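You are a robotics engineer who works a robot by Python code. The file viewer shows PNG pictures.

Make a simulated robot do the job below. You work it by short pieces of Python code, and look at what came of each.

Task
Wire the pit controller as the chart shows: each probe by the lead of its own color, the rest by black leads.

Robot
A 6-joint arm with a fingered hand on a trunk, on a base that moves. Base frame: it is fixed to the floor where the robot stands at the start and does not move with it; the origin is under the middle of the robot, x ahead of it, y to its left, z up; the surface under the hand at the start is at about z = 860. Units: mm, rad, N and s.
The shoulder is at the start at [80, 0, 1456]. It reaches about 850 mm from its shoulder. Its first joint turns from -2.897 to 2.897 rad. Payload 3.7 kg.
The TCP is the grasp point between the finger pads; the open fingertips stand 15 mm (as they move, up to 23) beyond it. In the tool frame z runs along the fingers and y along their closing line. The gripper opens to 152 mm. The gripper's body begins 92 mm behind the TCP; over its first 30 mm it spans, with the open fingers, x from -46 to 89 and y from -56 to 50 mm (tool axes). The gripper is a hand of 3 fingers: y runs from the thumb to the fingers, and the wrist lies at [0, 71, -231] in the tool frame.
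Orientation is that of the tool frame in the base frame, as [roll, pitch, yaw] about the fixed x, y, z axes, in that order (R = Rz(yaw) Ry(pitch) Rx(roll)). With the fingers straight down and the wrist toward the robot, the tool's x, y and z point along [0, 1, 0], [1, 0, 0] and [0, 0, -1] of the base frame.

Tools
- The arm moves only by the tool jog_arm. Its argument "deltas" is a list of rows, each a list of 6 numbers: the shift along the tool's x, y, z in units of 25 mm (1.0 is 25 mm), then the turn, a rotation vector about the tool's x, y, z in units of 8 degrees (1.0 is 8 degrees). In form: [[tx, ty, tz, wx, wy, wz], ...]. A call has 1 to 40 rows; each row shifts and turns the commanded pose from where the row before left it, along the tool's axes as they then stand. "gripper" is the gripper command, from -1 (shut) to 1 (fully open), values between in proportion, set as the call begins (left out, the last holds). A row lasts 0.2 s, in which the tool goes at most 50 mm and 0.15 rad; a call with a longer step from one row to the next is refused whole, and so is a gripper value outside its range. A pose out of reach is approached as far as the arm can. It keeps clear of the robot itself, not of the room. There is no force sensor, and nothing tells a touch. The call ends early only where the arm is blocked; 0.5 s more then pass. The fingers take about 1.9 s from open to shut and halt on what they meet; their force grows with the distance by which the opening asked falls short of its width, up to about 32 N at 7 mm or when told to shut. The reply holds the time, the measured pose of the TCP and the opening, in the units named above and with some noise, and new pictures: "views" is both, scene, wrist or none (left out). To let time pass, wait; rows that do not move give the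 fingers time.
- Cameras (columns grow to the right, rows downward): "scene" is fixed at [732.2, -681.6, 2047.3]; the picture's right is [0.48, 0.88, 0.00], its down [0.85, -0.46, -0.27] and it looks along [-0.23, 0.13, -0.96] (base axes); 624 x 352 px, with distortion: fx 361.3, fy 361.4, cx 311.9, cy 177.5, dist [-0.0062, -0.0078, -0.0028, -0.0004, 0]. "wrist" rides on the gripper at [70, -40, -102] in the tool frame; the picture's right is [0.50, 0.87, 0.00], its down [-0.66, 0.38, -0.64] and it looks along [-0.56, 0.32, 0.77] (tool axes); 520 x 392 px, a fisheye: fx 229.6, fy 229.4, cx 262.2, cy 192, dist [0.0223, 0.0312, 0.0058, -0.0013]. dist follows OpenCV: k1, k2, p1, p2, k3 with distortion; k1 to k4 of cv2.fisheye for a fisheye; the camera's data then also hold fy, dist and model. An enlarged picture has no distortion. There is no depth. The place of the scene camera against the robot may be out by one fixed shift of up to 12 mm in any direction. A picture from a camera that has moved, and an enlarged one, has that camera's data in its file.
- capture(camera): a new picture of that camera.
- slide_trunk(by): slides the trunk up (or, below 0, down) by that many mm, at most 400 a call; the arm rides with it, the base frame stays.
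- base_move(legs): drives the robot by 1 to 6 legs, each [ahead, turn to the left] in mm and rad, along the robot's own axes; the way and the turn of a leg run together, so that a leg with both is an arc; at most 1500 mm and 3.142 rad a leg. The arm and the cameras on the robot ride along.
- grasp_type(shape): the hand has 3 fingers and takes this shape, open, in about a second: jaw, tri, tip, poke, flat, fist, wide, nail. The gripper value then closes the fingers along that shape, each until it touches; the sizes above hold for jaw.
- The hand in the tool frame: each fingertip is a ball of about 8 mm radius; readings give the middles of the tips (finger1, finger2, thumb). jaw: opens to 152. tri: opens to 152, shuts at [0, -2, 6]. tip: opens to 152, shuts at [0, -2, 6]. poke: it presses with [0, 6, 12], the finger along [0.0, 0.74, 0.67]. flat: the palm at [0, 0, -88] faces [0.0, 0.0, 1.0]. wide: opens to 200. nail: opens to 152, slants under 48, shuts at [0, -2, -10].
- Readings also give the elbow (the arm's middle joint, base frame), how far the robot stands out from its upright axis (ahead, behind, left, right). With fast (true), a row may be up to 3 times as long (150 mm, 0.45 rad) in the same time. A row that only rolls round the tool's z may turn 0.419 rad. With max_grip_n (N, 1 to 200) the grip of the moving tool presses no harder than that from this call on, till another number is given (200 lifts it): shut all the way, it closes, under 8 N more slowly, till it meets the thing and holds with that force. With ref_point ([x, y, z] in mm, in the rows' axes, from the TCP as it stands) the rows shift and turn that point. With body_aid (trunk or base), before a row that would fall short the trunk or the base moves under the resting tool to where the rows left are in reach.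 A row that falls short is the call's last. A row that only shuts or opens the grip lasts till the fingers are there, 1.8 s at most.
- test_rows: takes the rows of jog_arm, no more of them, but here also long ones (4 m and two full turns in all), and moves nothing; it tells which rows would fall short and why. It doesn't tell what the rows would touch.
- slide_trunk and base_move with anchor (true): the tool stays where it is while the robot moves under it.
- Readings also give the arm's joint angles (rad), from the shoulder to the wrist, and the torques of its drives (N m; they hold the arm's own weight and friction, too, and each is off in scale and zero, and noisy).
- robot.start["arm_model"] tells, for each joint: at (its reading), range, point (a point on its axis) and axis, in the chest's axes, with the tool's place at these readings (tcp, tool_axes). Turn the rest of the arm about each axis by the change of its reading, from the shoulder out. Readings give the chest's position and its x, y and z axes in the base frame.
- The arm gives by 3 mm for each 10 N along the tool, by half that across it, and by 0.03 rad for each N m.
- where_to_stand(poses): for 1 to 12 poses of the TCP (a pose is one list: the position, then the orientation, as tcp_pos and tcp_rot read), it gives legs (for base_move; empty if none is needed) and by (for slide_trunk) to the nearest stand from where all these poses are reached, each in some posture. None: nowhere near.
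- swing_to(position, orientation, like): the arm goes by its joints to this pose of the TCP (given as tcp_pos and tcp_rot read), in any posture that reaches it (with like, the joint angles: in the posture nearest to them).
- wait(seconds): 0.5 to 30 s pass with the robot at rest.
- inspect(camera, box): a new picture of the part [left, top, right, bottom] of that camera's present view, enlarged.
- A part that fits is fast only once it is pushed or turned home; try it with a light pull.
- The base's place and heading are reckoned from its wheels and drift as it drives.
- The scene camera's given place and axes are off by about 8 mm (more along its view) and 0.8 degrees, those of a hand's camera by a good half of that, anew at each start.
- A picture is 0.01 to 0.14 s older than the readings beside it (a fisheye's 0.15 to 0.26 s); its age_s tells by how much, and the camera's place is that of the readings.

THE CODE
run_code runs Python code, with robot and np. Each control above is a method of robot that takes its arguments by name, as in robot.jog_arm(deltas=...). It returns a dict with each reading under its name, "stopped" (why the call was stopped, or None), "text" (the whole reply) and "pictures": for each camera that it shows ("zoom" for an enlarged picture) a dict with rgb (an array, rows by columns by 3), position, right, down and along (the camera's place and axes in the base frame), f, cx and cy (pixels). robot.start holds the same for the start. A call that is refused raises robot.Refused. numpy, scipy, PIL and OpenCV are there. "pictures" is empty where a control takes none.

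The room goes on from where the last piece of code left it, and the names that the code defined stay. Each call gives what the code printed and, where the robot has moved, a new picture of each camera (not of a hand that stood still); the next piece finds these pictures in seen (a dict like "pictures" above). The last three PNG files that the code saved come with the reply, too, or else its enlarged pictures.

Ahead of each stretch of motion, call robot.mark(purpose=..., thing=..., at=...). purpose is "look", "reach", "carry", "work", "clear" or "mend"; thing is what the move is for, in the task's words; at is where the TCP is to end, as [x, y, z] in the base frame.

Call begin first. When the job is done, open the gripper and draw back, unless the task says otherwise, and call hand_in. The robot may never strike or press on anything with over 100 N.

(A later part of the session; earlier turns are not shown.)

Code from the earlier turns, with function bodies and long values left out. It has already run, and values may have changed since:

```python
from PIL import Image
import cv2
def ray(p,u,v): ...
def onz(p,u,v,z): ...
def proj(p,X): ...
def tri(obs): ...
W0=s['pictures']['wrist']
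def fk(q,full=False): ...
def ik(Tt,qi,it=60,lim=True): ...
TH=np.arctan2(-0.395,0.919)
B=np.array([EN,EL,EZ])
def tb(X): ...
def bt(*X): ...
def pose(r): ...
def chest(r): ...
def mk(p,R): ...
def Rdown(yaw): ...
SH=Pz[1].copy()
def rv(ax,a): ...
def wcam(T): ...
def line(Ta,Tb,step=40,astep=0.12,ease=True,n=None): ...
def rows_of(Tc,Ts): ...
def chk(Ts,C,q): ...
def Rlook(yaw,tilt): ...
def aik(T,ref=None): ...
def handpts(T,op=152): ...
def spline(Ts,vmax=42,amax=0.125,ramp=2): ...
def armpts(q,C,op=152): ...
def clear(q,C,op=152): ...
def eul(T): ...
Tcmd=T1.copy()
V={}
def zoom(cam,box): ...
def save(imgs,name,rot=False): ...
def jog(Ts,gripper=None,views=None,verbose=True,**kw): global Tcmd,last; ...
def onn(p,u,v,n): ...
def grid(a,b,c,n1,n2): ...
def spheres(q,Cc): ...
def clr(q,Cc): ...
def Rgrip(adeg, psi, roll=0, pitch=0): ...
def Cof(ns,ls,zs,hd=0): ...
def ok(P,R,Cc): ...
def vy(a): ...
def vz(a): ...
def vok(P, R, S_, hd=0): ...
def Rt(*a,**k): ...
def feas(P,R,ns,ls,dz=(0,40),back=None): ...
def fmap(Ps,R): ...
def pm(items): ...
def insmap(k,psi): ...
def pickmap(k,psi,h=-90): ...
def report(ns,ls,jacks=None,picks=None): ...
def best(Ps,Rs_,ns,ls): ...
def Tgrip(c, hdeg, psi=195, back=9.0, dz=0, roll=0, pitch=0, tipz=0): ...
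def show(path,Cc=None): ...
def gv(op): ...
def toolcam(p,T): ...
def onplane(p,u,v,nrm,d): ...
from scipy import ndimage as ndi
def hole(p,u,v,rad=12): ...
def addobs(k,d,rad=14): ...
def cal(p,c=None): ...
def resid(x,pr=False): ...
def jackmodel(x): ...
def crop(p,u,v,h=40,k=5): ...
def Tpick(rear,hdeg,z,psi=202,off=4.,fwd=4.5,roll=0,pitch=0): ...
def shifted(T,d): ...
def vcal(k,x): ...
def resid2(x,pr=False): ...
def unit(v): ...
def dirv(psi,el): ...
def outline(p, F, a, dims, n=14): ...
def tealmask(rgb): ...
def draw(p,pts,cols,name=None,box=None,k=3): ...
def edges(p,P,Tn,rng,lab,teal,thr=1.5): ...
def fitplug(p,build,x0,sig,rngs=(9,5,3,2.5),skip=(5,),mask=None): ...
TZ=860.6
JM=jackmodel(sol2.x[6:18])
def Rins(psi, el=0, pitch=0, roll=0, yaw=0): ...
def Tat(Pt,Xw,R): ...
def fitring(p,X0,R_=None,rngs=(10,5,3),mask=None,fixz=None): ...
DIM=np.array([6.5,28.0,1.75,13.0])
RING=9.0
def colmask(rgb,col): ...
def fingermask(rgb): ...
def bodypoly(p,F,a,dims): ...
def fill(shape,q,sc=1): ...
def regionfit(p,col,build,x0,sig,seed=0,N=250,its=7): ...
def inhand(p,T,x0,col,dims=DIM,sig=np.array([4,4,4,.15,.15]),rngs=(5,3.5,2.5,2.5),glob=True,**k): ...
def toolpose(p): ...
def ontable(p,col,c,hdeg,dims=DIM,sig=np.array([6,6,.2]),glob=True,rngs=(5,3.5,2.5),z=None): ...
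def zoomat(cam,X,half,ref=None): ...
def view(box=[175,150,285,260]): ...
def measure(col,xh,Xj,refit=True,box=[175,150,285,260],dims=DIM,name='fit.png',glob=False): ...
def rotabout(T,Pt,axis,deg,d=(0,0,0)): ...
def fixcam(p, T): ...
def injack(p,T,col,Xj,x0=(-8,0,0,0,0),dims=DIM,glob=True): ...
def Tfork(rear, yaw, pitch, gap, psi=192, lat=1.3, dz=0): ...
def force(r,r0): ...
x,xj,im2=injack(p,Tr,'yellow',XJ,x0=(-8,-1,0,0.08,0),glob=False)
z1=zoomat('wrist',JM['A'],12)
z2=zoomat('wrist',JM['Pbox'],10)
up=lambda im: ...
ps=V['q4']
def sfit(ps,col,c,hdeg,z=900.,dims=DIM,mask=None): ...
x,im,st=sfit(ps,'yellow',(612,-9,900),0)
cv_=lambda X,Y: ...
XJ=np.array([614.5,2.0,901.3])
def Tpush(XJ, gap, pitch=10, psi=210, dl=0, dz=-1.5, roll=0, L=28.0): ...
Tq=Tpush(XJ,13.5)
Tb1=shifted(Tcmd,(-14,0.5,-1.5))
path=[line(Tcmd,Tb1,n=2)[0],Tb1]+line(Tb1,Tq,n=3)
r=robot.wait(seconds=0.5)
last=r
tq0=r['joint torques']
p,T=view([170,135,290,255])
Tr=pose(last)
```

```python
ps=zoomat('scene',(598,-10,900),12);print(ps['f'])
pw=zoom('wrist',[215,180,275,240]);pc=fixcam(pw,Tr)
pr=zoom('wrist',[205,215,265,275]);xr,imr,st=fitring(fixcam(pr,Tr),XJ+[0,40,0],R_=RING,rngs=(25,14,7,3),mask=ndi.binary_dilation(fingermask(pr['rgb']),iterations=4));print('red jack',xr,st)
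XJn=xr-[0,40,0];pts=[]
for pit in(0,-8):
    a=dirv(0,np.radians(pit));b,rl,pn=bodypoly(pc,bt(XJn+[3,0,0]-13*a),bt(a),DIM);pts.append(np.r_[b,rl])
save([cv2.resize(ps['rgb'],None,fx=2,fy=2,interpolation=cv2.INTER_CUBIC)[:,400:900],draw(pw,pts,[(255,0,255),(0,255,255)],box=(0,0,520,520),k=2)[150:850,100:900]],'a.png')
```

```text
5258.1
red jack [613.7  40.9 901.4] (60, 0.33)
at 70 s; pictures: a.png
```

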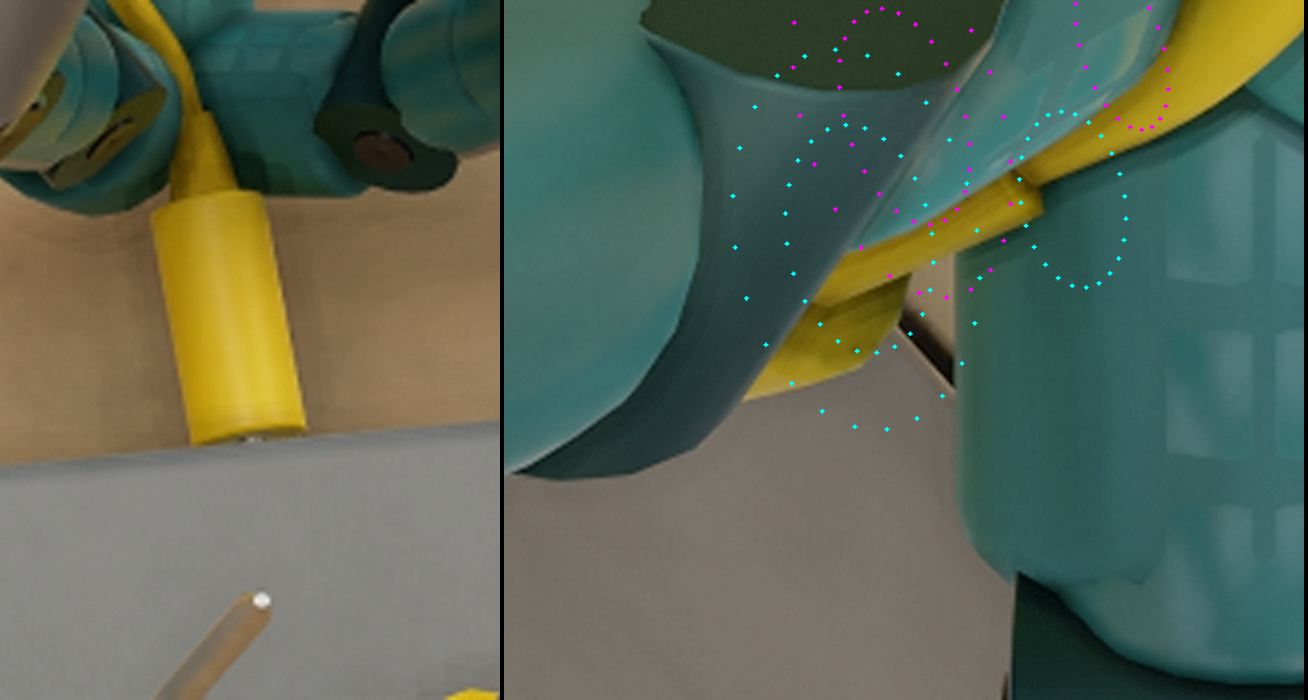

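```python
robot.mark(purpose='work',thing='yellow lead into the yellow probe',at=[float(x) for x in shifted(Tcmd,(15,0,-2))[:3,3]])
T0_=Tcmd.copy();ims=[];n0=tb(last['tcp_pos'])[0]
for d in(4,9,14,19,24):
    r=jog([shifted(T0_,(d,0,-1.5))]);F=force(r,tq0);print(r['fingertips'],'F',F)
    ps=zoomat('scene',(598,-10,900),14);ims.append(ps['rgb'][:,190:440])
    if F[0]>26 or tb(r['tcp_pos'])[0]-n0>14: break
save(ims,'a.png')
```

```text
stopped None | tcp(t) [561.6   2.  902.4] err(t) [-2.2  0.  -0.6] roterr deg [-0.1 -0.1 -0.1] open 4.4 t 70.4
[[4.9, 3.7, 4.0], [-4.8, 3.2, 4.4], [0.5, -8.3, 5.1]] F [ 4.5  0.2 -1.8]
stopped None | tcp(t) [565.8   1.5 901.9] err(t) [-3.  -0.5 -1.1] roterr deg [-0.1 -0.1 -0.2] open 4.0 t 71.4
[[3.4, 2.5, 3.1], [-4.4, 1.9, 4.0], [-0.8, -4.9, 3.0]] F [ 7.   0.4 -1.7]
stopped None | tcp(t) [569.5   2.3 900.2] err(t) [-4.3  0.3 -2.8] roterr deg [-0.2  0.4 -0.3] open 1.7 t 72.1
[[5.1, 3.1, 4.8], [-4.4, 1.9, 4.0], [0.0, -5.5, 3.9]] F [ 9.6 -0.1 -1.7]
stopped None | tcp(t) [570.    2.1 899.7] err(t) [-8.8  0.1 -3.3] roterr deg [-0.1  0.9  0.2] open 0.1 t 73.0
[[5.6, 2.3, 7.8], [-2.9, 2.2, 5.9], [-0.1, -3.6, 3.4]] F [11.5 -1.1 -1.2]
stopped None | tcp(t) [572.1   2.6 899.9] err(t) [-11.7   0.6  -3.1] roterr deg [-0.3  0.9  0.3] open 0.1 t 73.5
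[[5.2, 3.7, 7.3], [-2.2, 0.8, 5.4], [-0.1, -3.6, 3.4]] F [18.5 -2.4 -1.1]
at 73 s; pictures: scene, wrist, a.png
```

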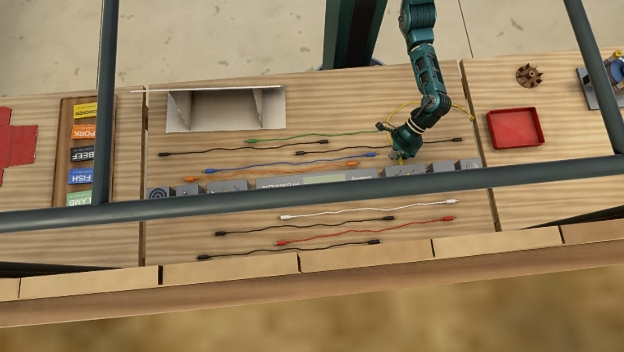

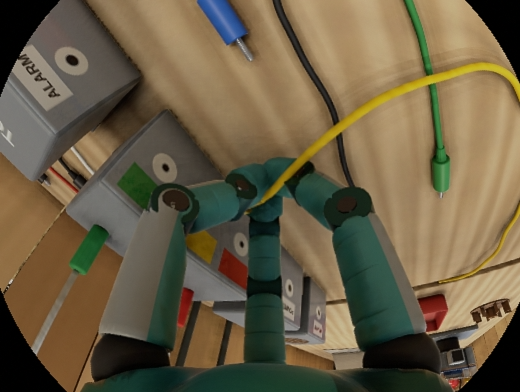

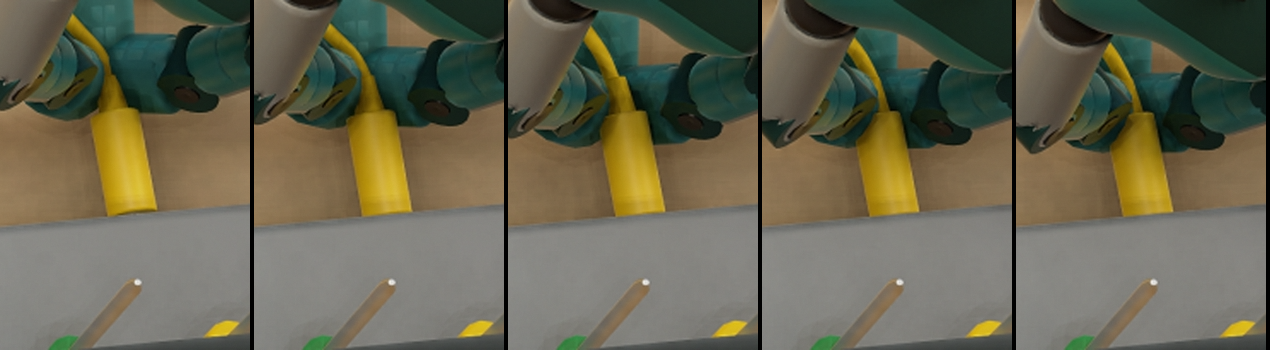

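```python
robot.mark(purpose='mend',thing='yellow lead into the yellow probe',at=[float(x) for x in bt(XJ+[-52,0,6])])
Tm_=pose(last)
Tb2=Tfork(XJ+[-37,0,0],0,10,6,psi=195,dz=2)
r=jog([shifted(Tcmd,(-8,0,0)),shifted(Tcmd,(-16,0,0)),shifted(Tcmd,(-21,0,0))]);print(force(r,tq0))
r=jog(line(Tcmd,Tb2,n=3),gripper=gv(34));r=robot.wait(seconds=0.5);last=r;print(r['fingertips'])
p,T=view([170,150,290,270]);Tr=pose(last)
x,xj,im2=injack(p,Tr,'yellow',XJ,x0=(-8,0,0,0,0))
ps=zoomat('scene',(598,-10,900),14)
save([p]+im2+[ps['rgb'][:,190:440]],'a.png')
```

```text
stopped None | tcp(t) [565.5   2.  900.5] err(t) [ 2.7 -0.  -2.5] roterr deg [0.  0.1 0.3] open 0.1 t 74.5
[-3.7  0.3  3.1]
stopped None | tcp(t) [562.8   4.  905.6] err(t) [ 0.5  0.7 -0.6] roterr deg [-0.  -0.2  0.1] open 33.2 t 75.7
[[22.1, 12.6, 6.6], [-21.9, 13.1, 6.1], [0.1, -25.9, 7.1]]
jack [614.2   3.4 900.7] (40, 0.02) front-jack [-6.6 -0.3 -0.9] tip-jack [ 6.3  0.3 -0.1] yaw 2.7 pitch 3.3 (44, 0.02)
at 76 s; pictures: scene, wrist, a.png
```

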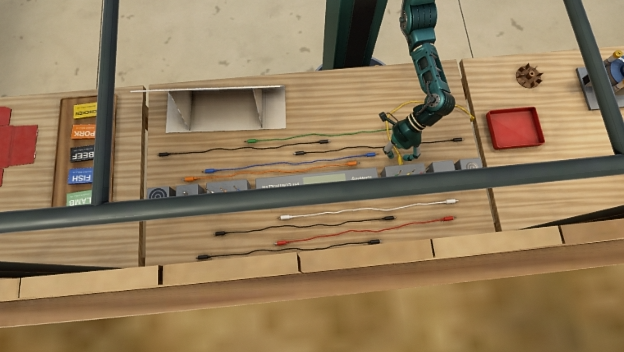

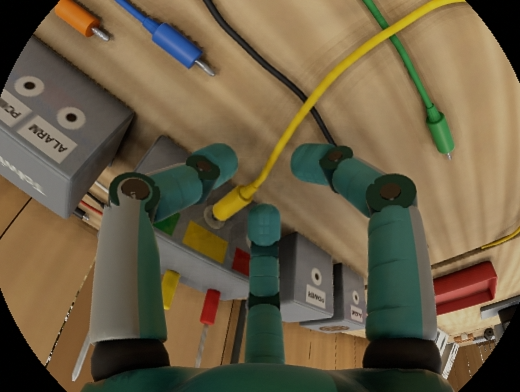

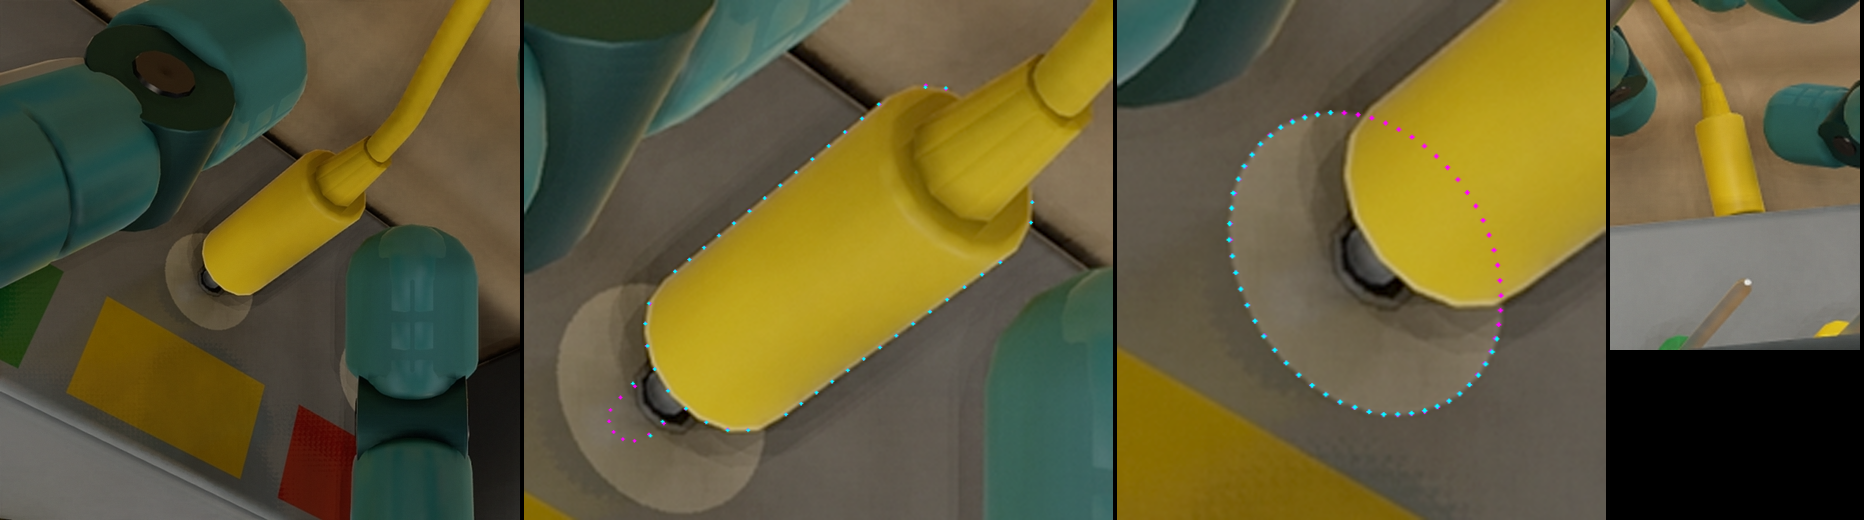

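```python
XJ=xj.copy()
Tq=Tpush(XJ,10,dl=-0.7,dz=-3.5)
r=jog(line(Tcmd,Tq,n=3));r=jog([Tcmd],gripper=-1,max_grip_n=12);print(r['fingertips'],r['opening'],r['joint torques'],tb(r['tcp_pos']));tq0=r['joint torques']
robot.mark(purpose='work',thing='yellow lead into the yellow probe',at=[float(x) for x in shifted(Tcmd,(16,0,1))[:3,3]])
T0_=Tcmd.copy();ims=[];n0=tb(last['tcp_pos'])[0];cor=np.array([0,0.4,1.5])
for d in(8,16,22,27,32):
    Tn=shifted(T0_,np.array([d,0,0])+cor);r=jog(line(Tcmd,Tn,n=2));F=force(r,tq0);e=tb(np.array(r['tcp_pos'])-T0_[:3,3]);print(r['fingertips'],'F',F,'moved',e)
    cor[1:]+=0.7*(np.array([0.4,1.5])-e[1:])
    ps=zoomat('scene',(598,-10,900),14);ims.append(ps['rgb'][:,190:440])
    if F[0]>28 or e[0]>19: break
save(ims,'a.png')
```

```text
stopped None | tcp(t) [563.4   2.3 901.5] err(t) [ 0.4 -0.5 -0.3] roterr deg [-0.1  0.3  0.1] open 33.5 t 77.1
stopped None | tcp(t) [563.3   2.2 901.5] err(t) [ 0.3 -0.5 -0.3] roterr deg [-0.   0.2 -0.2] open 1.1 t 78.8
[[8.4, 4.6, 6.5], [-10.1, 6.1, 6.6], [-0.1, -10.0, 6.7]] 1.1 [0.34, 13.05, 1.86, 5.24, -0.39, 0.55, -0.04] [563.3   2.2 901.5]
stopped None | tcp(t) [565.4   2.8 900.5] err(t) [-5.7 -0.3 -2.8] roterr deg [-0.1  0.7 -0.2] open 0.0 t 79.9
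[[7.9, 3.7, 6.9], [-9.3, 5.4, 5.7], [0.1, -8.4, 7.1]] F [7.5 0.5 0.7] moved [ 2.3  0.1 -1.3]
stopped None | tcp(t) [572.4   4.1 902.7] err(t) [-6.6  0.7 -2.6] roterr deg [-0.   0.9 -0.2] open 0.0 t 80.7
[[7.9, 3.7, 6.9], [-9.3, 5.4, 5.7], [-0.6, -8.0, 6.6]] F [12.6 -0.1 -0.2] moved [9.4 1.3 0.9]
stopped None | tcp(t) [572.    3.7 902.1] err(t) [-13.    1.   -3.7] roterr deg [-0.1  1.3 -0.2] open 0.0 t 81.4
[[7.9, 3.7, 6.9], [-9.3, 5.4, 5.7], [-0.6, -8.0, 6.6]] F [19.5 -1.7 -0.1] moved [9.  1.  0.3]
stopped None | tcp(t) [577.2   3.2 900.9] err(t) [-12.8   0.9  -5.8] roterr deg [ 0.1  1.5 -0. ] open 0.0 t 82.2
[[7.9, 3.7, 6.9], [-6.0, 4.0, 4.8], [-0.8, -5.2, 6.4]] F [20.7 -3.3  4. ] moved [14.2  0.5 -0.9]
stopped None | tcp(t) [577.8   3.2 901.1] err(t) [-17.2   1.   -7.3] roterr deg [-0.1  1.9 -0.2] open 0.0 t 82.9
[[6.7, 4.1, 6.6], [-6.0, 4.0, 4.8], [-0.8, -5.2, 6.4]] F [26.7 -3.5  6. ] moved [14.8  0.5 -0.7]
at 83 s; pictures: scene, wrist, a.png
```

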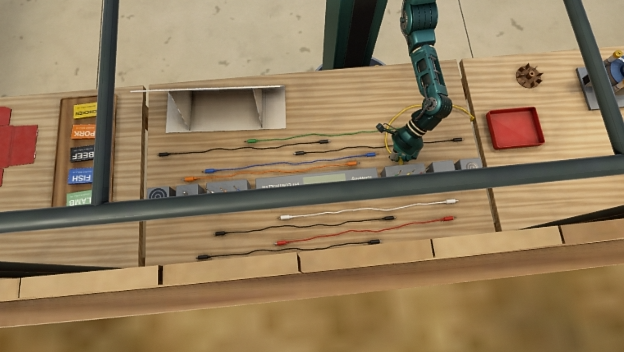

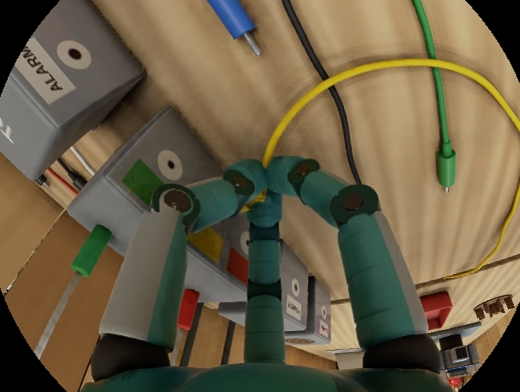

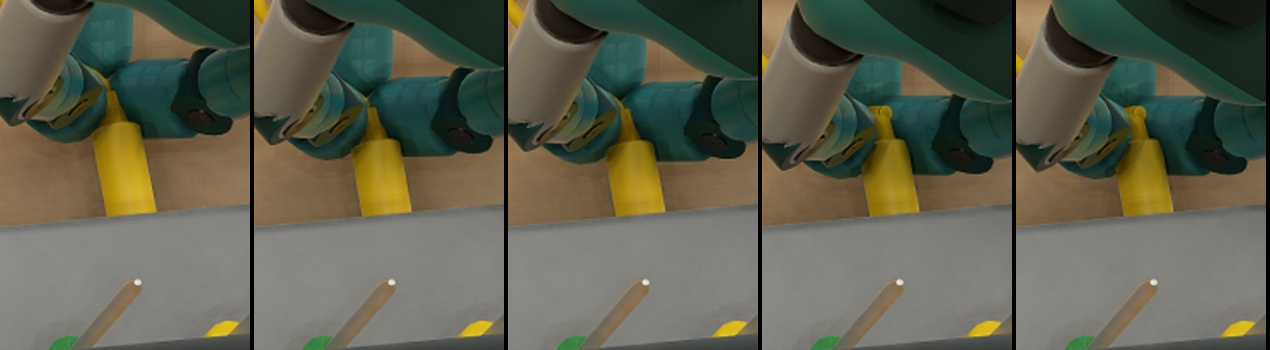

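```python
robot.mark(purpose='clear',thing='yellow lead, first plug',at=[float(x) for x in bt(XJ+[-50,4,25])])
Tb1=shifted(T0_,(8,0,1))
r=jog(line(Tcmd,Tb1,n=3))
Tb2=Tfork(XJ+[-28,0,0],0,5,10,psi=195,dz=6)
r=jog([Tcmd]+line(Tcmd,Tb2,n=3),gripper=gv(34));print(r['fingertips'])
p,T=view([170,150,290,270]);Tr=pose(last)
x,xj,im2=injack(p,Tr,'yellow',XJ,x0=(-1,0,0,0,0))
ps=zoom('scene',[370,75,500,175])
save([p]+im2[:1]+[ps],'a.png')
```

```text
stopped None | tcp(t) [573.    3.3 899.9] err(t) [ 2.   0.6 -2.9] roterr deg [ 0.1 -0.  -0. ] open 0.0 t 83.9
stopped None | tcp(t) [567.5   5.1 910.6] err(t) [0.2 0.4 0.1] roterr deg [ 0.1 -0.   0. ] open 34.7 t 85.7
[[21.8, 12.6, 6.0], [-22.6, 13.3, 6.7], [0.2, -25.8, 6.5]]
jack [612.9   2.1 902.5] (35, 0.24) front-jack [ 1.2  0.3 -0.6] tip-jack [14.2  0.  -0.7] yaw -1.4 pitch -0.4 (41, 0.02)
at 86 s; pictures: scene, wrist, a.png
```

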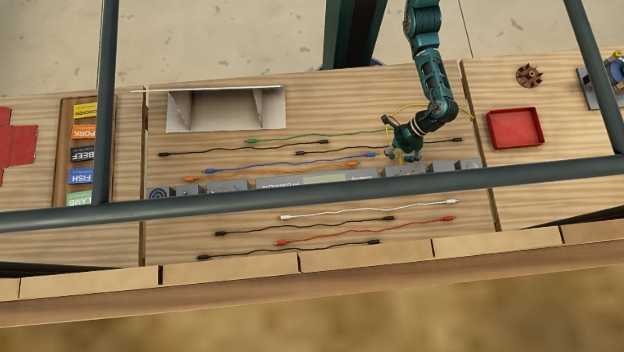

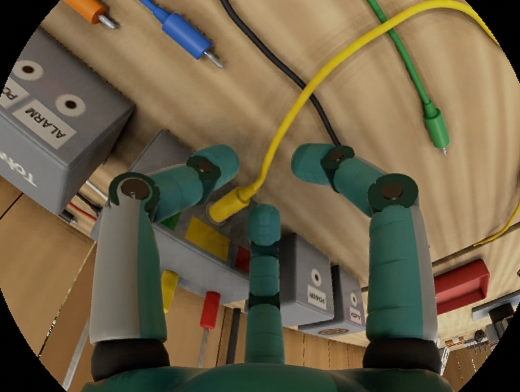

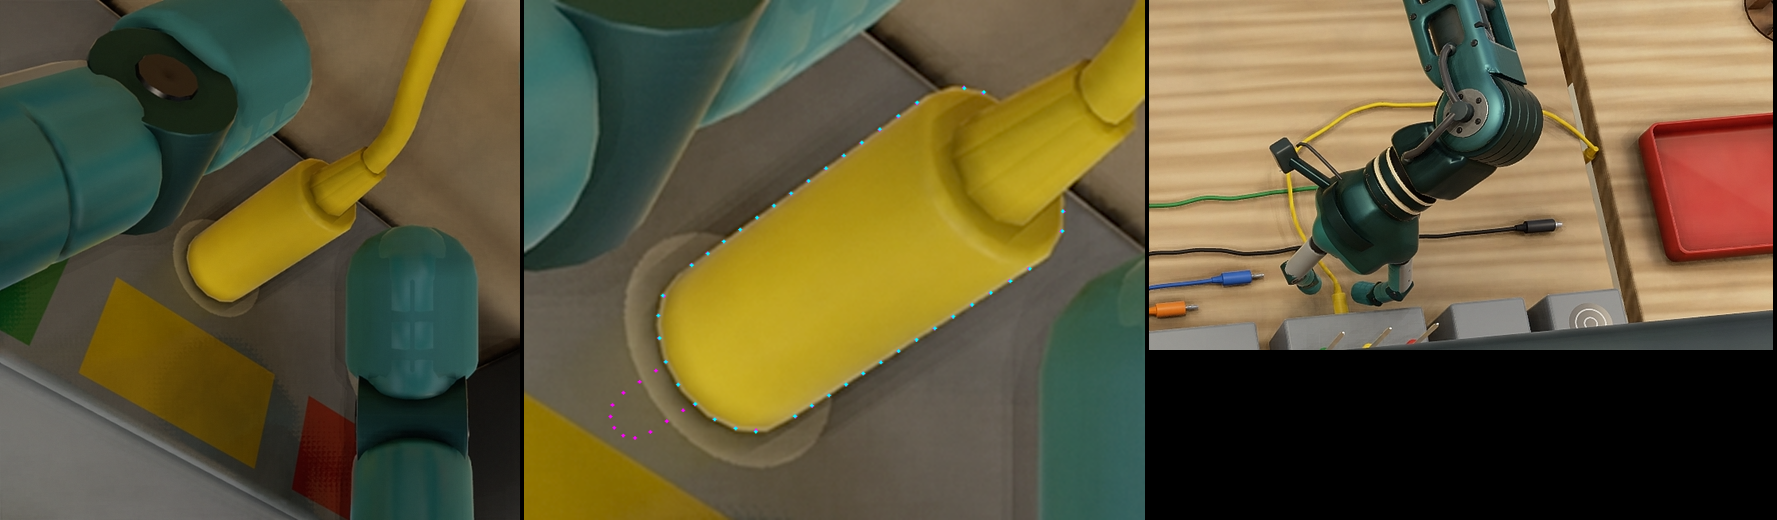

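```python
V['s3']=zoomat('scene',(450,270,865),25);V['w3']=zoom('wrist',[440,170,520,270])
save([V['s3'],V['w3']],'a.png')
V['s4']=zoom('scene',[280,60,500,190]);save([V['s4']],'b.png')
```

```text
at 86 s; pictures: a.png, b.png
```

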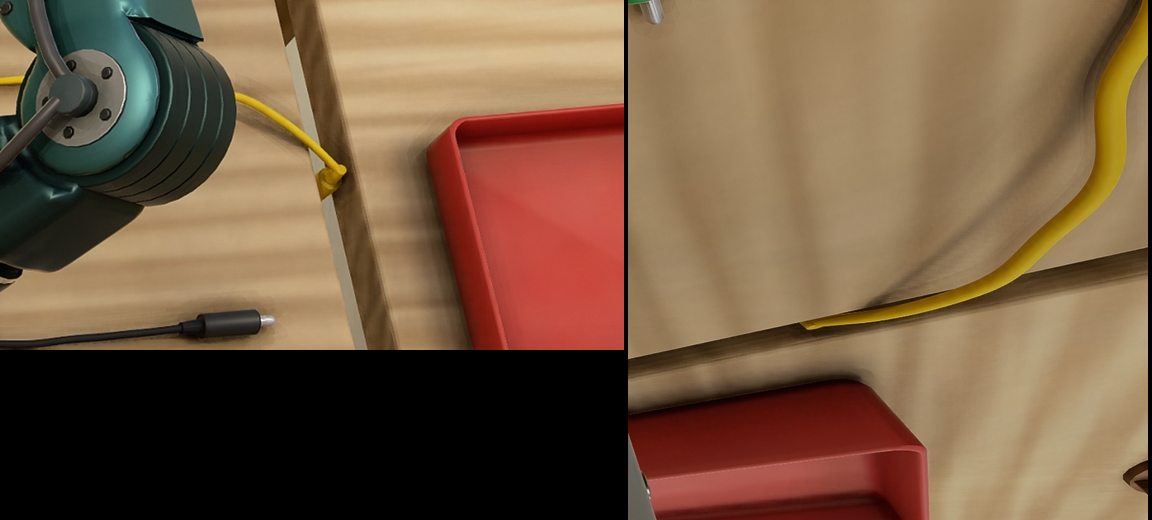

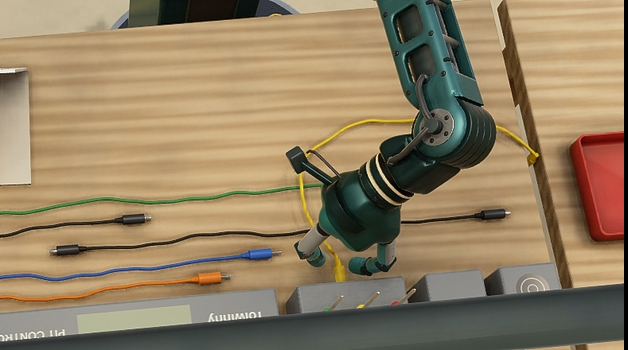

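```python
CAMp0=np.array([69.3,-39.7,-102.6])
def wz(X,half=32):
    T=pose(last);uv=proj(fixcam(W0,T),bt(X))[0]
    u=np.clip(uv[0],half,520-half);v=np.clip(uv[1],half,392-half)
    return zoom('wrist',[u-half,v-half,u+half,v+half])
def rs(im,h=400): return cv2.resize(im,None,fx=h/im.shape[0],fy=h/im.shape[0],interpolation=cv2.INTER_AREA)
def locate(col,c,hdeg,dims=DIM,half=45,sig=np.array([5,5,.15]),glob=True):
    p=wz([c[0],c[1],TZ+6.5],half);pc=fixcam(p,pose(last));z=TZ+dims[0]
    bd=lambda x:(bt(x[0],x[1],z)+bt(dirv(x[2],0))*dims[1]/2,bt(dirv(x[2],0)),dims)
    x0=[c[0],c[1],np.radians(hdeg)]
    x1=regionfit(pc,col,bd,x0,sig,N=200,its=7) if glob else x0
    x,im,st=fitplug(pc,bd,x1,sig,rngs=(7,4,3,2.5),skip=(),mask=ndi.binary_dilation(fingermask(p['rgb'])&~colmask(p['rgb'],col),iterations=3))
    print(col,'centre',x[:2],'heading %.1f'%np.degrees(x[2]),st,'(region',np.array(x1[:2]),round(np.degrees(x1[2]),1),')')
    return x[:2],np.degrees(x[2]),rs(im)
def Tpk(c,hdeg,z,psi=191,dims=DIM,roll=0,fwd=12.):
    h=np.radians(hdeg);rear=np.array(c[:2])-dims[1]/2*np.array([np.cos(h),np.sin(h)])
    base=210+120*np.round((psi-210)/120)
    return Tpick(rear,hdeg,z,psi=psi,off=1.0 if psi<base else -1.0,fwd=fwd,roll=roll)
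c,h,im=locate('green',(463,63),91);save([im],'fit.png')
Th=Tpk(c,h,895);Tm=mk(bt(520,22,945),Rgrip(35,191))
path=spline([Tcmd,shifted(Tcmd,(-6,0,22)),Tm,Th],vmax=30,amax=0.14);show(path)
```

```text
green centre [461.   73.3] heading 87.9 (37, 0.4) (region [461.4  71.3] 87.9 )
n 14 margin [0.58, 0.53, 0.56, 0.58, 0.61, 0.64, 0.58, 0.45, 0.32, 0.19, 0.05, -0.09, -0.09, -0.03] 
 chart [311, 306, 301, 299, 301, 304, 307, 313, 320, 329, 340, 353, 362, 367] probes 54.0 wall 298.0 q end [0.34, 0.04, 0.0, 1.7, 0.07, -1.05, 3.03]
at 86 s; pictures: fit.png
```

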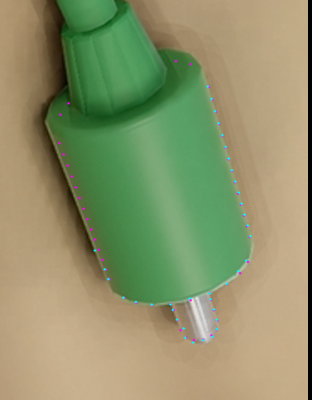

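```python
def shoulder(r=None):
    Cc=chest(last if r is None else r);return tb(Cc[:3,:3]@SH+Cc[:3,3]),np.degrees(np.arctan2(Cc[1,0],Cc[0,0])-TH)
def pathok(path,S_,hd):
    m,cc,cp,cw,q=vok(tb(np.array([T[:3,3] for T in path])),np.array([B@T[:3,:3] for T in path]),S_,hd)
    jump=np.abs(np.diff(q,axis=0)).max() if len(q)>1 else 0
    return m,cc,cp,cw,q,jump
def scan(path,zs=(1478,1454,1430,1410,1390,1370,1350,1320,1290),S_=None):
    S0_,hd=shoulder();S_=S0_ if S_ is None else np.array(S_,float)
    for z in zs:
        m,cc,cp,cw,q,j=pathok(path,[S_[0],S_[1],z],hd);print(z,'margin %.2f at %d'%(m.min(),m.argmin()),'chart %.0f probes %.0f wall %.0f jump %.2f'%(cc.min(),cp.min(),cw.min(),j))
def show(path):
    S_,hd=shoulder();m,cc,cp,cw,q,j=pathok(path,S_,hd)
    print('rows',len(path),'margin %.2f at %d'%(m.min(),m.argmin()),'chart %.0f probes %.0f wall %.0f jump %.2f'%(cc.min(),cp.min(),cw.min(),j),'q end',np.round(q[-1],2).tolist())
    return m.min()>0.0 and j<1.0 and cc.min()>8
def mirror(x):
    M=np.eye(3)-2*np.outer([.5,.866,0],[.5,.866,0]);return np.r_[M@x[:3],np.radians(300)-x[3],x[4]]
XA=np.array([-24,-8.9,10.5,np.radians(187.5),0.]);XB=mirror(XA);print(XB[:3],np.degrees(XB[3]))
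def Tentry(xh,XJ,gap,pitch=9,roll=0,dims=DIM,dz=0):
    R=Rins(np.degrees(xh[3]),np.degrees(xh[4]),pitch,roll);a=dirv(*xh[3:5]);tip=xh[:3]+a*dims[3]
    return Tat(tip,np.array(XJ)-gap*tb(R@a)+[0,0,dz],R)
def Tc(n,l,z,hdeg,psi,pitch=0,roll=0): return mk(bt(n,l,z),Rins(psi,0,pitch,roll,hdeg))
JW={k:v+[-1.5,-1,1.2] for k,v in JM.items()}
Th=Tpk(c,h,895,109);Tg=Tpk(c,h,873,109)
reach=spline([Tcmd,shifted(Tcmd,(-6,0,22)),shifted(Th,(35,-25,38)),Th],vmax=30,amax=0.14)
carry=spline([Tg,shifted(Tg,(0,2,26)),Tc(425,200,925,97,112),Tc(400,335,928,97,112),Tc(440,200,935,50,112,4),Tc(500,20,925,5,112,8),Tentry(XB,JW['green'],10)],vmax=36,amax=0.14)
print(len(reach),len(carry));scan(reach+[Tg]+carry+[Tentry(XB,JW['green'],-4),Tpush(JW['green'],-8,psi=90,pitch=9)])
```

```text
[-4.3 25.2 10.5] 112.50000000000003
8 25
1478 margin -9.00 at 32 chart 307 probes 44 wall 238 jump 0.44
1454 margin -9.00 at 33 chart 307 probes 44 wall 238 jump 0.33
1430 margin -9.00 at 34 chart 307 probes 44 wall 238 jump 0.38
1410 margin -9.00 at 35 chart 307 probes 44 wall 238 jump 0.37
1390 margin -0.40 at 27 chart 307 probes 44 wall 238 jump 0.39
1370 margin -0.46 at 27 chart 307 probes 44 wall 238 jump 0.41
1350 margin -0.51 at 27 chart 307 probes 44 wall 238 jump 0.44
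1320 margin -0.59 at 27 chart 304 probes 44 wall 238 jump 0.47
1290 margin -0.66 at 28 chart 302 probes 44 wall 238 jump 0.51
at 86 s; pictures: none, as the robot has not moved
```

```python
NS=np.arange(60,350,30);LS=np.arange(40,-341,-30);ZS=np.arange(1478,1260,-12.)
G=np.array([[n,l,z] for n in NS for l in LS for z in ZS],float)
def fm(Ts,q6rng=None,mc=20):
    good=np.ones(len(G),bool)
    for T in Ts:
        m,cc,cp,cw,q=vok(tb(T[:3,3]),B@T[:3,:3],G);good&=(m>0.03)&(cc>mc)&(cp>3)&(cw>5)
        if q6rng: good&=(q[:,6]>q6rng[0])&(q[:,6]<q6rng[1])
    n=good.reshape(len(NS),len(LS),len(ZS)).sum(2)
    return np.where(n==0,'.',np.minimum(n,9).astype(str))
def pm(items):
    w=len(LS);print('     '+'  '.join(t.ljust(w)[:w] for t,_ in items))
    for i,n in enumerate(NS): print('%4d '%n+'  '.join(''.join(M[i]) for _,M in items))
def insT(k,cfg,pitch=9,roll=0):
    xh=XA if cfg=='A' else XB
    return [Tentry(xh,JW[k],10,pitch,roll),Tentry(xh,JW[k],-4,pitch,roll),Tpush(JW[k],-6,psi=205 if cfg=='A' else 95,pitch=pitch,roll=roll)]
def pkT(c,h,cfg,roll=0): 
    return [Tpk(c,h,z,191 if cfg=='A' else 109,roll=roll) for z in(873,897)]
print('columns l:',LS)
pm([(k+' B',fm(insT(k,'B'))) for k in('Abox','Pbox','red','green','P','j2','j5','j6','white')])
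pm([(k+' A',fm(insT(k,'A'))) for k in('Abox','Pbox','red','green','P','j2','j5','j6','white')])
LP=dict(greenL=((461,68),90),b2L=((529,219),90),b1L=((494,-244),90),blueL=((555,-85),92),orL=((555,-153),70),whiteL=((744,155),90),redL=((799,136),95),b3L=((781,-58),90))
pm([(k+' A',fm(pkT(*v,'A'),(-3,1.5))) for k,v in LP.items()])
RP=dict(park1=((440,-285),-80),park2=((480,-180),-85),b2R=((529,-331),-90),zone=((540,-480),-82),blueR=((560,-642),-90),orR=((555,-701),-85),whiteR=((747,-395),-90),backR=((770,-300),-75))
pm([(k+' A',fm(pkT(*v,'A'))) for k,v in RP.items()])
```

```text
columns l: [  40   10  -20  -50  -80 -110 -140 -170 -200 -230 -260 -290 -320]
     Abox B         Pbox B         red B          green B        P B            j2 B           j5 B           j6 B           white B      
  60 .............  .............  .............  .............  .............  .............  .............  .............  .............
  90 .............  .............  11...........  11111........  ....1111.....  ....111.111..  .......1111.1  .........1...  .............
 120 1............  2111.........  111211.......  2221111......  233322211211.  2223233221112  ....123222322  ....122233221  .............
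 150 111..........  ..1111.......  .....111.....  1.......111..  4321........1  2433211......  .1233343211..  ...23233321..  .............
 180 ..111........  .....111.....  .......121...  ..........111  21...........  4421.........  23435321.....  .13344421....  .............
 210 ...11........  ......12.....  .........111.  ............2  .............  321..........  3545321......  34455321.....  .............
 240 ....121......  .......121...  ..........121  .............  .............  21...........  56532........  4555421......  .............
 270 .....121.....  ........121..  ...........12  .............  .............  1............  76421........  666431.......  .............
 300 ......231....  .........231.  ............2  .............  .............  1............  7532.........  875321.......  .............
 330 ......1332...  .........1332  ............1  .............  .............  .............  6431.........  96531........  ........1....
     Abox A         Pbox A         red A          green A        P A            j2 A           j5 A           j6 A           white A      
  60 9863.........  9999863......  9999999962...  999999999985.  9999999999999  9999999999999  8999999999999  279999999998.  .............
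  90 99762........  99999862.....  99999999752..  9999999999864  9999999999999  9999999999999  9999999999999  999999999998.  .............
 120 998642.......  999998642....  999999998541.  9999999999975  9999999999999  9999999999999  9999999999999  999999999998.  .............
 150 999652.......  999999652....  999999998753.  9999999999976  9999999999999  9999999999999  9999999999999  999999999999.  .............
 180 7677532......  9877677532...  9999877777531  9999999877777  9999999999987  9999999999999  9999999999999  999999999999.  .............
 210 54556421.....  86655556421..  9997655555532  9999987655555  9999999998765  9999999999998  9999999999999  999999999999.  .............
 240 33334431.....  65433334431..  9986543333442  9999976443333  9999999987543  9999999999986  9999999999999  999999999999.  .............
 270 11112332.....  53211112332..  9865321111233  9999864321112  9999999976432  9999999999865  9999999999998  999999999999.  .............
 300 .....132.....  321.....132..  975321....122  99996431.....  999999986431.  9999999999753  9999999999997  799999999999.  .............
 330 ......21.....  2........21..  9642........2  9998531......  99999997531..  9999999999642  .999999999995  ..9999999999.  ....1........
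     greenL A       b2L A          b1L A          blueL A        orL A          whiteL A       redL A         b3L A        
  60 ....799999999  9999999961...  .............  ...........99  ......2999999  .............  .............  .............
  90 ....999999999  9999999996...  .............  ..........299  .......999999  .............  .............  .............
 120 ...1999999999  99999999995..  .............  ..........799  .......999999  .............  .............  .............
 150 ...8999999999  999999999993.  .............  ..........999  .......999999  ...363.......  .............  .............
 180 ...9999999999  999999999997.  .............  .........2999  .......999999  ...89963.....  .............  ..........152
 210 ..49999999999  9999999999994  .............  .........8999  .......999999  ..2999985....  ......3......  ..........698
 240 ..99999999999  9999999999997  .............  .........9999  .......999999  ..699999961..  .....3963....  .........1999
 270 ..99999999999  9999999999999  ............2  ........69999  .......999999  ..9999999961.  .....99985...  .........4999
 300 .999999999999  9999999999999  ............9  ........99999  .......999997  ..9999999996.  ....49999961.  .........7999
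 330 .999999999999  9999999999999  ............9  .......199995  .......999973  .399999999995  ....899999961  .........9999
     park1 A        park2 A        b2R A          zone A         blueR A        orR A          whiteR A       backR A      
  60 2122211......  .............  .............  .............  .............  .............  .............  .............
  90 44321........  1..1.........  .............  .............  .............  .............  .............  .............
 120 5431.........  21...........  .............  .............  .............  .............  .............  .............
 150 5421.........  .............  ......11.....  .............  .............  .............  .............  .............
 180 532..........  .............  111111.......  ....1........  .............  .............  .............  .............
 210 531..........  .............  12221........  ...344211....  .............  .............  .............  .............
 240 532..........  .............  3431.........  ..555652.....  .............  .............  .............  .............
 270 6421.........  .............  5421.........  .4677763.....  ............1  .............  .............  .............
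 300 6532.........  .............  542..........  38888753.....  ..........11.  ............1  .............  .............
 330 76532........  .............  532..........  699997542....  ........122..  ..........121  .............  .............
at 86 s; pictures: none, as the robot has not moved
```

```python
def bestins(k,cfg,S_,rolls=(0,-10,10,-20,20),pitch=10):
    out=[]
    zs=np.arange(1478,1240,-6.);SS=np.c_[np.full(len(zs),S_[0]),np.full(len(zs),S_[1]),zs]
    for roll in rolls:
        mm=np.full(len(zs),9.)
        for T in insT(k,cfg,pitch,roll):
            m,cc,cp,cw,q=vok(tb(T[:3,3]),B@T[:3,:3],SS);mm=np.minimum(mm,np.where((cc>15)&(cp>0),m,-1))
        out.append('%d:%.2f@%d'%(roll,mm.max(),zs[mm.argmax()]) if mm.max()>0 else '%d:--'%roll)
    return '  '.join(out)
for S_ in((73,32),(110,-40),(140,-70),(170,-100)):
    print(S_)
    for k in('Abox','Pbox','green','j2','j5','j6'): print('  ',k,bestins(k,'B',S_))
```

```text
(73, 32)
   Abox 0:--  -10:--  10:--  -20:--  20:0.03@1394
   Pbox 0:--  -10:--  10:0.03@1418  -20:--  20:0.03@1412
   green 0:0.03@1412  -10:0.05@1418  10:0.00@1400  -20:0.02@1406  20:--
   j2 0:--  -10:0.03@1316  10:--  -20:0.11@1340  20:--
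   j5 0:--  -10:--  10:--  -20:--  20:--
   j6 0:--  -10:--  10:--  -20:--  20:--
(110, -40)
   Abox 0:--  -10:--  10:0.04@1400  -20:--  20:0.12@1418
   Pbox 0:0.04@1436  -10:--  10:0.11@1454  -20:--  20:0.13@1454
   green 0:0.13@1478  -10:0.10@1472  10:0.11@1472  -20:0.05@1454  20:0.10@1460
   j2 0:0.12@1424  -10:0.16@1436  10:0.03@1394  -20:0.18@1442  20:--
   j5 0:0.02@1316  -10:0.13@1358  10:--  -20:0.18@1376  20:--
   j6 0:--  -10:0.10@1310  10:--  -20:0.16@1340  20:--
(140, -70)
   Abox 0:--  -10:--  10:0.10@1424  -20:--  20:0.18@1442
   Pbox 0:0.08@1460  -10:--  10:0.15@1478  -20:--  20:0.17@1478
   green 0:0.01@1478  -10:0.01@1478  10:0.03@1478  -20:0.04@1478  20:0.06@1478
   j2 0:0.19@1478  -10:0.18@1478  10:0.14@1460  -20:0.19@1478  20:0.03@1430
   j5 0:0.15@1406  -10:0.21@1430  10:0.03@1364  -20:0.25@1442  20:--
   j6 0:0.10@1364  -10:0.19@1400  10:--  -20:0.25@1418  20:--
(170, -100)
   Abox 0:--  -10:--  10:0.12@1436  -20:--  20:0.21@1460
   Pbox 0:0.11@1478  -10:--  10:0.09@1478  -20:--  20:0.12@1478
   green 0:--  -10:--  10:--  -20:--  20:--
   j2 0:0.02@1478  -10:0.03@1478  10:0.05@1478  -20:0.05@1478  20:0.12@1478
   j5 0:0.22@1472  -10:0.23@1478  10:0.15@1442  -20:0.23@1478  20:0.01@1394
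   j6 0:0.20@1442  -10:0.27@1466  10:0.11@1406  -20:0.30@1472  20:--
at 86 s; pictures: none, as the robot has not moved
```

```python
pb=cal(V['b3']);pts=[(188,0),(177,60),(191,130),(241,170),(296,155),(356,95),(414,0)]
for z in(200,280,340):
    X=np.array([onz(pb,u,v,z)[:2] for u,v in pts]);print(z,X.round().tolist(),np.hypot(*X.T).round())
p9=cal(V['b9']);print('leg foot',[tb(onz(p9,519-(u-524),519-v,0)) for u,v in((860,325),(822,338))],'right',[tb(onz(cal(V['b8']),519-u,519-v,0)) for u,v in((192,340),(212,377),(240,362))])
print('leg edges',[[tb(onz(p9,519-(u-524),519-v,z)).round().tolist() for z in(100,300,500)] for u,v in((880,233),(880,298),(560,198),(540,310))])
```

```text
200 [[-174.0, -189.0], [-134.0, -247.0], [-12.0, -276.0], [184.0, -188.0], [278.0, -38.0], [264.0, 107.0], [189.0, 201.0]] [257. 281. 276. 263. 280. 285. 276.]
280 [[-171.0, -204.0], [-134.0, -257.0], [-22.0, -284.0], [158.0, -203.0], [244.0, -66.0], [231.0, 67.0], [163.0, 154.0]] [266. 290. 285. 257. 253. 241. 224.]
340 [[-168.0, -215.0], [-134.0, -265.0], [-29.0, -290.0], [138.0, -214.0], [219.0, -86.0], [207.0, 38.0], [143.0, 118.0]] [273. 297. 291. 255. 235. 210. 185.]
leg foot [array([235.8, 310.9,   0. ]), array([242.8, 366.3,   0. ])] right [array([ 294.6, -796.4,    0. ]), array([ 248.1, -798.1,    0. ]), array([ 249.3, -845.5,    0. ])]
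leg edges [[[320.0, 269.0, 100.0], [265.0, 145.0, 300.0], [209.0, 21.0, 500.0]], [[237.0, 233.0, 100.0], [197.0, 116.0, 300.0], [158.0, -1.0, 500.0]], [[580.0, 872.0, 100.0], [476.0, 635.0, 300.0], [372.0, 398.0, 500.0]], [[413.0, 756.0, 100.0], [340.0, 541.0, 300.0], [268.0, 326.0, 500.0]]]
at 86 s; pictures: none, as the robot has not moved
```

```python
Ti=Tc(497,40,948,48,191)
path=spline([Tcmd,shifted(Tcmd,(-8,0,24)),Ti],vmax=30,amax=0.14);show(path)
for S_,hd in(((73,32),23),((66,-45),-34),((124,-84),-34)):
    m,cc,cp,cw,q,j=pathok([Ti],[*S_,1454],hd);print(m,q)
m,cc,cp,cw,q,j=pathok([Tpk(c,h,895),Tpk(c,h,873)],[124,-84,1454],-34);print(m,q)
robot.mark(purpose='reach',thing='green lead, left plug',at=[float(x) for x in Tpk(c,h,874)[:3,3]])
jog(path)
r=robot.base_move(legs=[[0,-1.0],[70,0]],anchor=True);last=r;print(r['text']);print(shoulder(),tb(r['tcp_pos']))
```

```text
rows 9 margin 0.50 at 8 chart 297 probes 54 wall 298 jump 0.14 q end [0.29, 0.21, 0.0, 1.68, -0.42, -1.33, -2.5]
[0.5] [[ 0.3  0.2  0.   1.7 -0.4 -1.3 -2.5]]
[0.6] [[-0.9  0.3  0.   1.6 -0.5 -1.4 -2.3]]
[0.5] [[-1.1  0.2  0.   1.7 -0.6 -1.5 -2.2]]
[0.2 0.2] [[-1.1 -0.  -0.   1.8 -0.2 -1.1 -2.8]
 [-1.1 -0.  -0.   1.7 -0.2 -1.  -2.8]]
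stopped None | tcp(t) [498.   39.5 947.3] err(t) [ 1.  -0.5 -0.7] roterr deg [-0.1  0.2  0.2] open 34.7 t 87.9
clock: 98.0
tcp_pos: [475.1, -153.7, 946.9]
tcp_rot: [-3.14, -0.003, -2.5]
opening: 34.7
shape: tip
fingertips: [[21.8, 12.6, 6.0], [-22.6, 13.3, 6.7], [0.2, -25.8, 6.5]]
joint angles: [-1.079, 0.175, 0.0, 1.733, -0.581, -1.503, -2.21]
joint torques: [-0.04, 10.41, 1.52, 5.49, -0.26, 0.39, -0.1]
elbow: [174.0, -117.5, 1123.2]
trunk travel left (down, up): [-815.0, 25.0]
robot x, y, heading: [38.7, -58.0, -0.994]
stands out: [389.0, 268.0, 377.0, 304.0]
chest position: [39.3, -60.2, 1454.3]
chest axes: [[0.5465, -0.8375, -0.0014], [0.8375, 0.5465, -0.0001], [0.0009, -0.0011, 1.0]]
(array([ 126.5,  -83.9, 1454.3]), np.float64(-33.61529308192497)) [497.2  46.4 946.9]
at 98 s; pictures: scene, wrist
```

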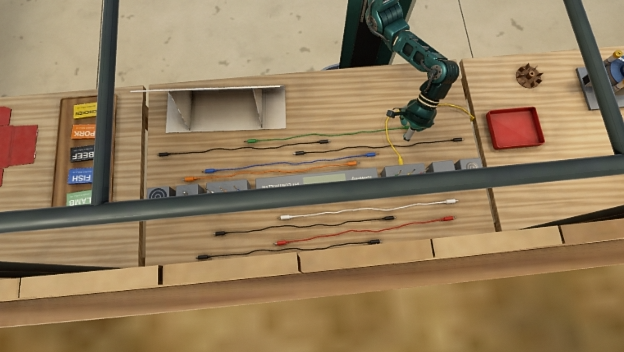

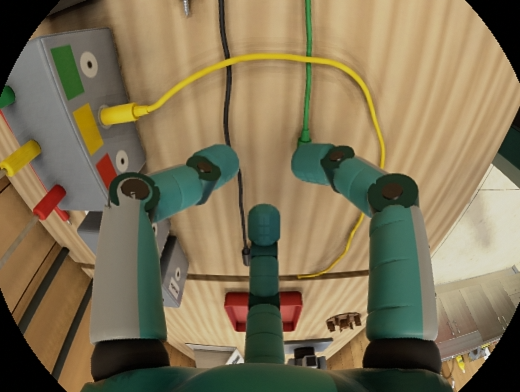

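```python
ps=robot.capture(camera='scene')['pictures']['scene'];pw=robot.capture(camera='wrist')['pictures']['wrist']
Image.fromarray(cv2.resize(ps['rgb'],None,fx=2,fy=2,interpolation=cv2.INTER_CUBIC)).save('s.png')
Image.fromarray(cv2.resize(pw['rgb'],None,fx=2,fy=2,interpolation=cv2.INTER_CUBIC)).save('w.png')
print(tb(pose(last)[:3,3]),tb(Tcmd[:3,3])); print(JW); print(shoulder())
```

```text
[497.2  46.4 946.9] [497.  40. 948.]
{'A': array([ 614.9, -116.7,  901.2]), 'P': array([ 615.1, -153.8,  901.2]), 'j1': array([ 615.4, -190.8,  901.2]), 'j2': array([ 615.6, -227.9,  901.2]), 'j3': array([ 615.9, -265. ,  901.2]), 'j4': array([ 616.1, -302. ,  901.2]), 'j5': array([ 616.4, -339.1,  901.2]), 'j6': array([ 616.6, -376.2,  901.2]), 'D': array([ 616.9, -413.2,  901.2]), 'F': array([ 617.1, -450.3,  901.2]), 'red': array([613.8,  42.4, 901.2]), 'yellow': array([614.1,   2.3, 901.2]), 'green': array([614.4, -37.8, 901.2]), 'blue': array([ 617.6, -528.5,  901.2]), 'orange': array([ 617.9, -568.6,  901.2]), 'white': array([ 618.2, -608.7,  901.2]), 'Abox': array([612.7, 218.3, 901.2]), 'Pbox': array([613.3, 127.8, 901.2]), 'Dbox': array([ 618.7, -694.7,  901.2]), 'Fbox': array([ 619.3, -785.1,  901.2])}
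(array([ 126.5,  -83.9, 1454.3]), np.float64(-33.61529308192497))
at 98 s; pictures: s.png, w.png
```

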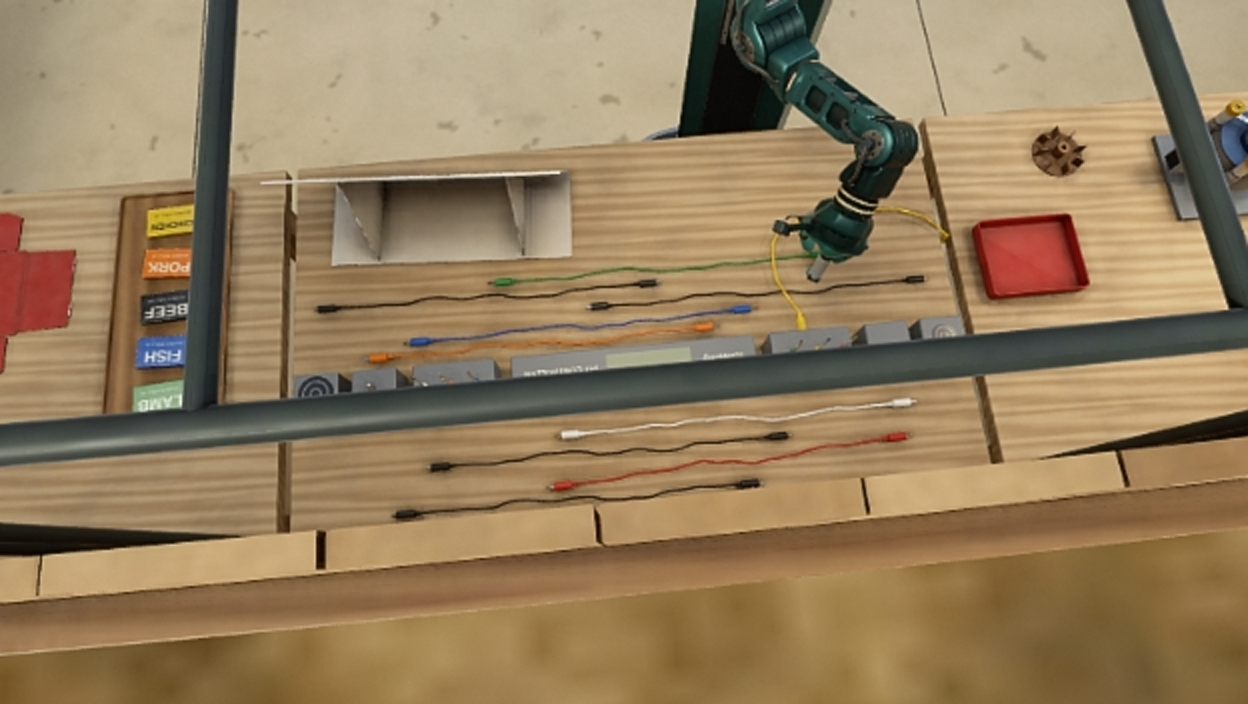

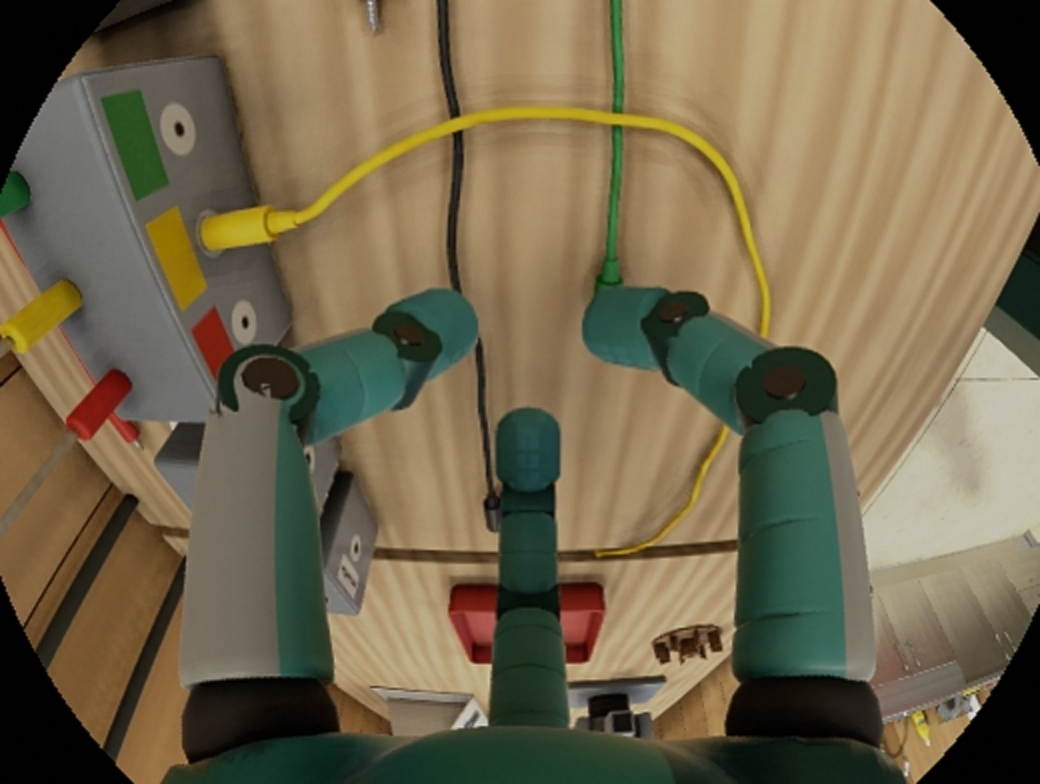

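```python
T=pose(last);ims=[]
for k in('green','red'):
    p=wz(JW[k],26);pc=fixcam(p,T)
    xj,imj,st=fitring(pc,JW[k]+[0,6,0],R_=RING,rngs=(30,16,9,5,3));print(k,xj,st,xj-JW[k]);ims.append(rs(imj))
    # with z fixed
    uv=proj(pc,bt(xj))[0];print('  on z',tb(onz(pc,uv[0],uv[1],901.2)),'on n',onn(pc,uv[0],uv[1],JW[k][0]))
p=wz([461,50,867],36);pc=fixcam(p,T);ims.append(rs(p['rgb']));print(p['rgb'].shape)
save(ims,'a.png');pg=pc
```

```text
green [615.2 -26.9 903.1] (60, 0.44) [ 0.8 10.9  1.9]
  on z [616.7 -26.8 901.2] on n [614.4 -27.  904.1]
red [612.5  51.1 903.6] (60, 0.68) [-1.3  8.7  2.4]
  on z [614.5  52.5 901.2] on n [613.8  52.1 902. ]
(520, 520, 3)
at 98 s; pictures: a.png
```

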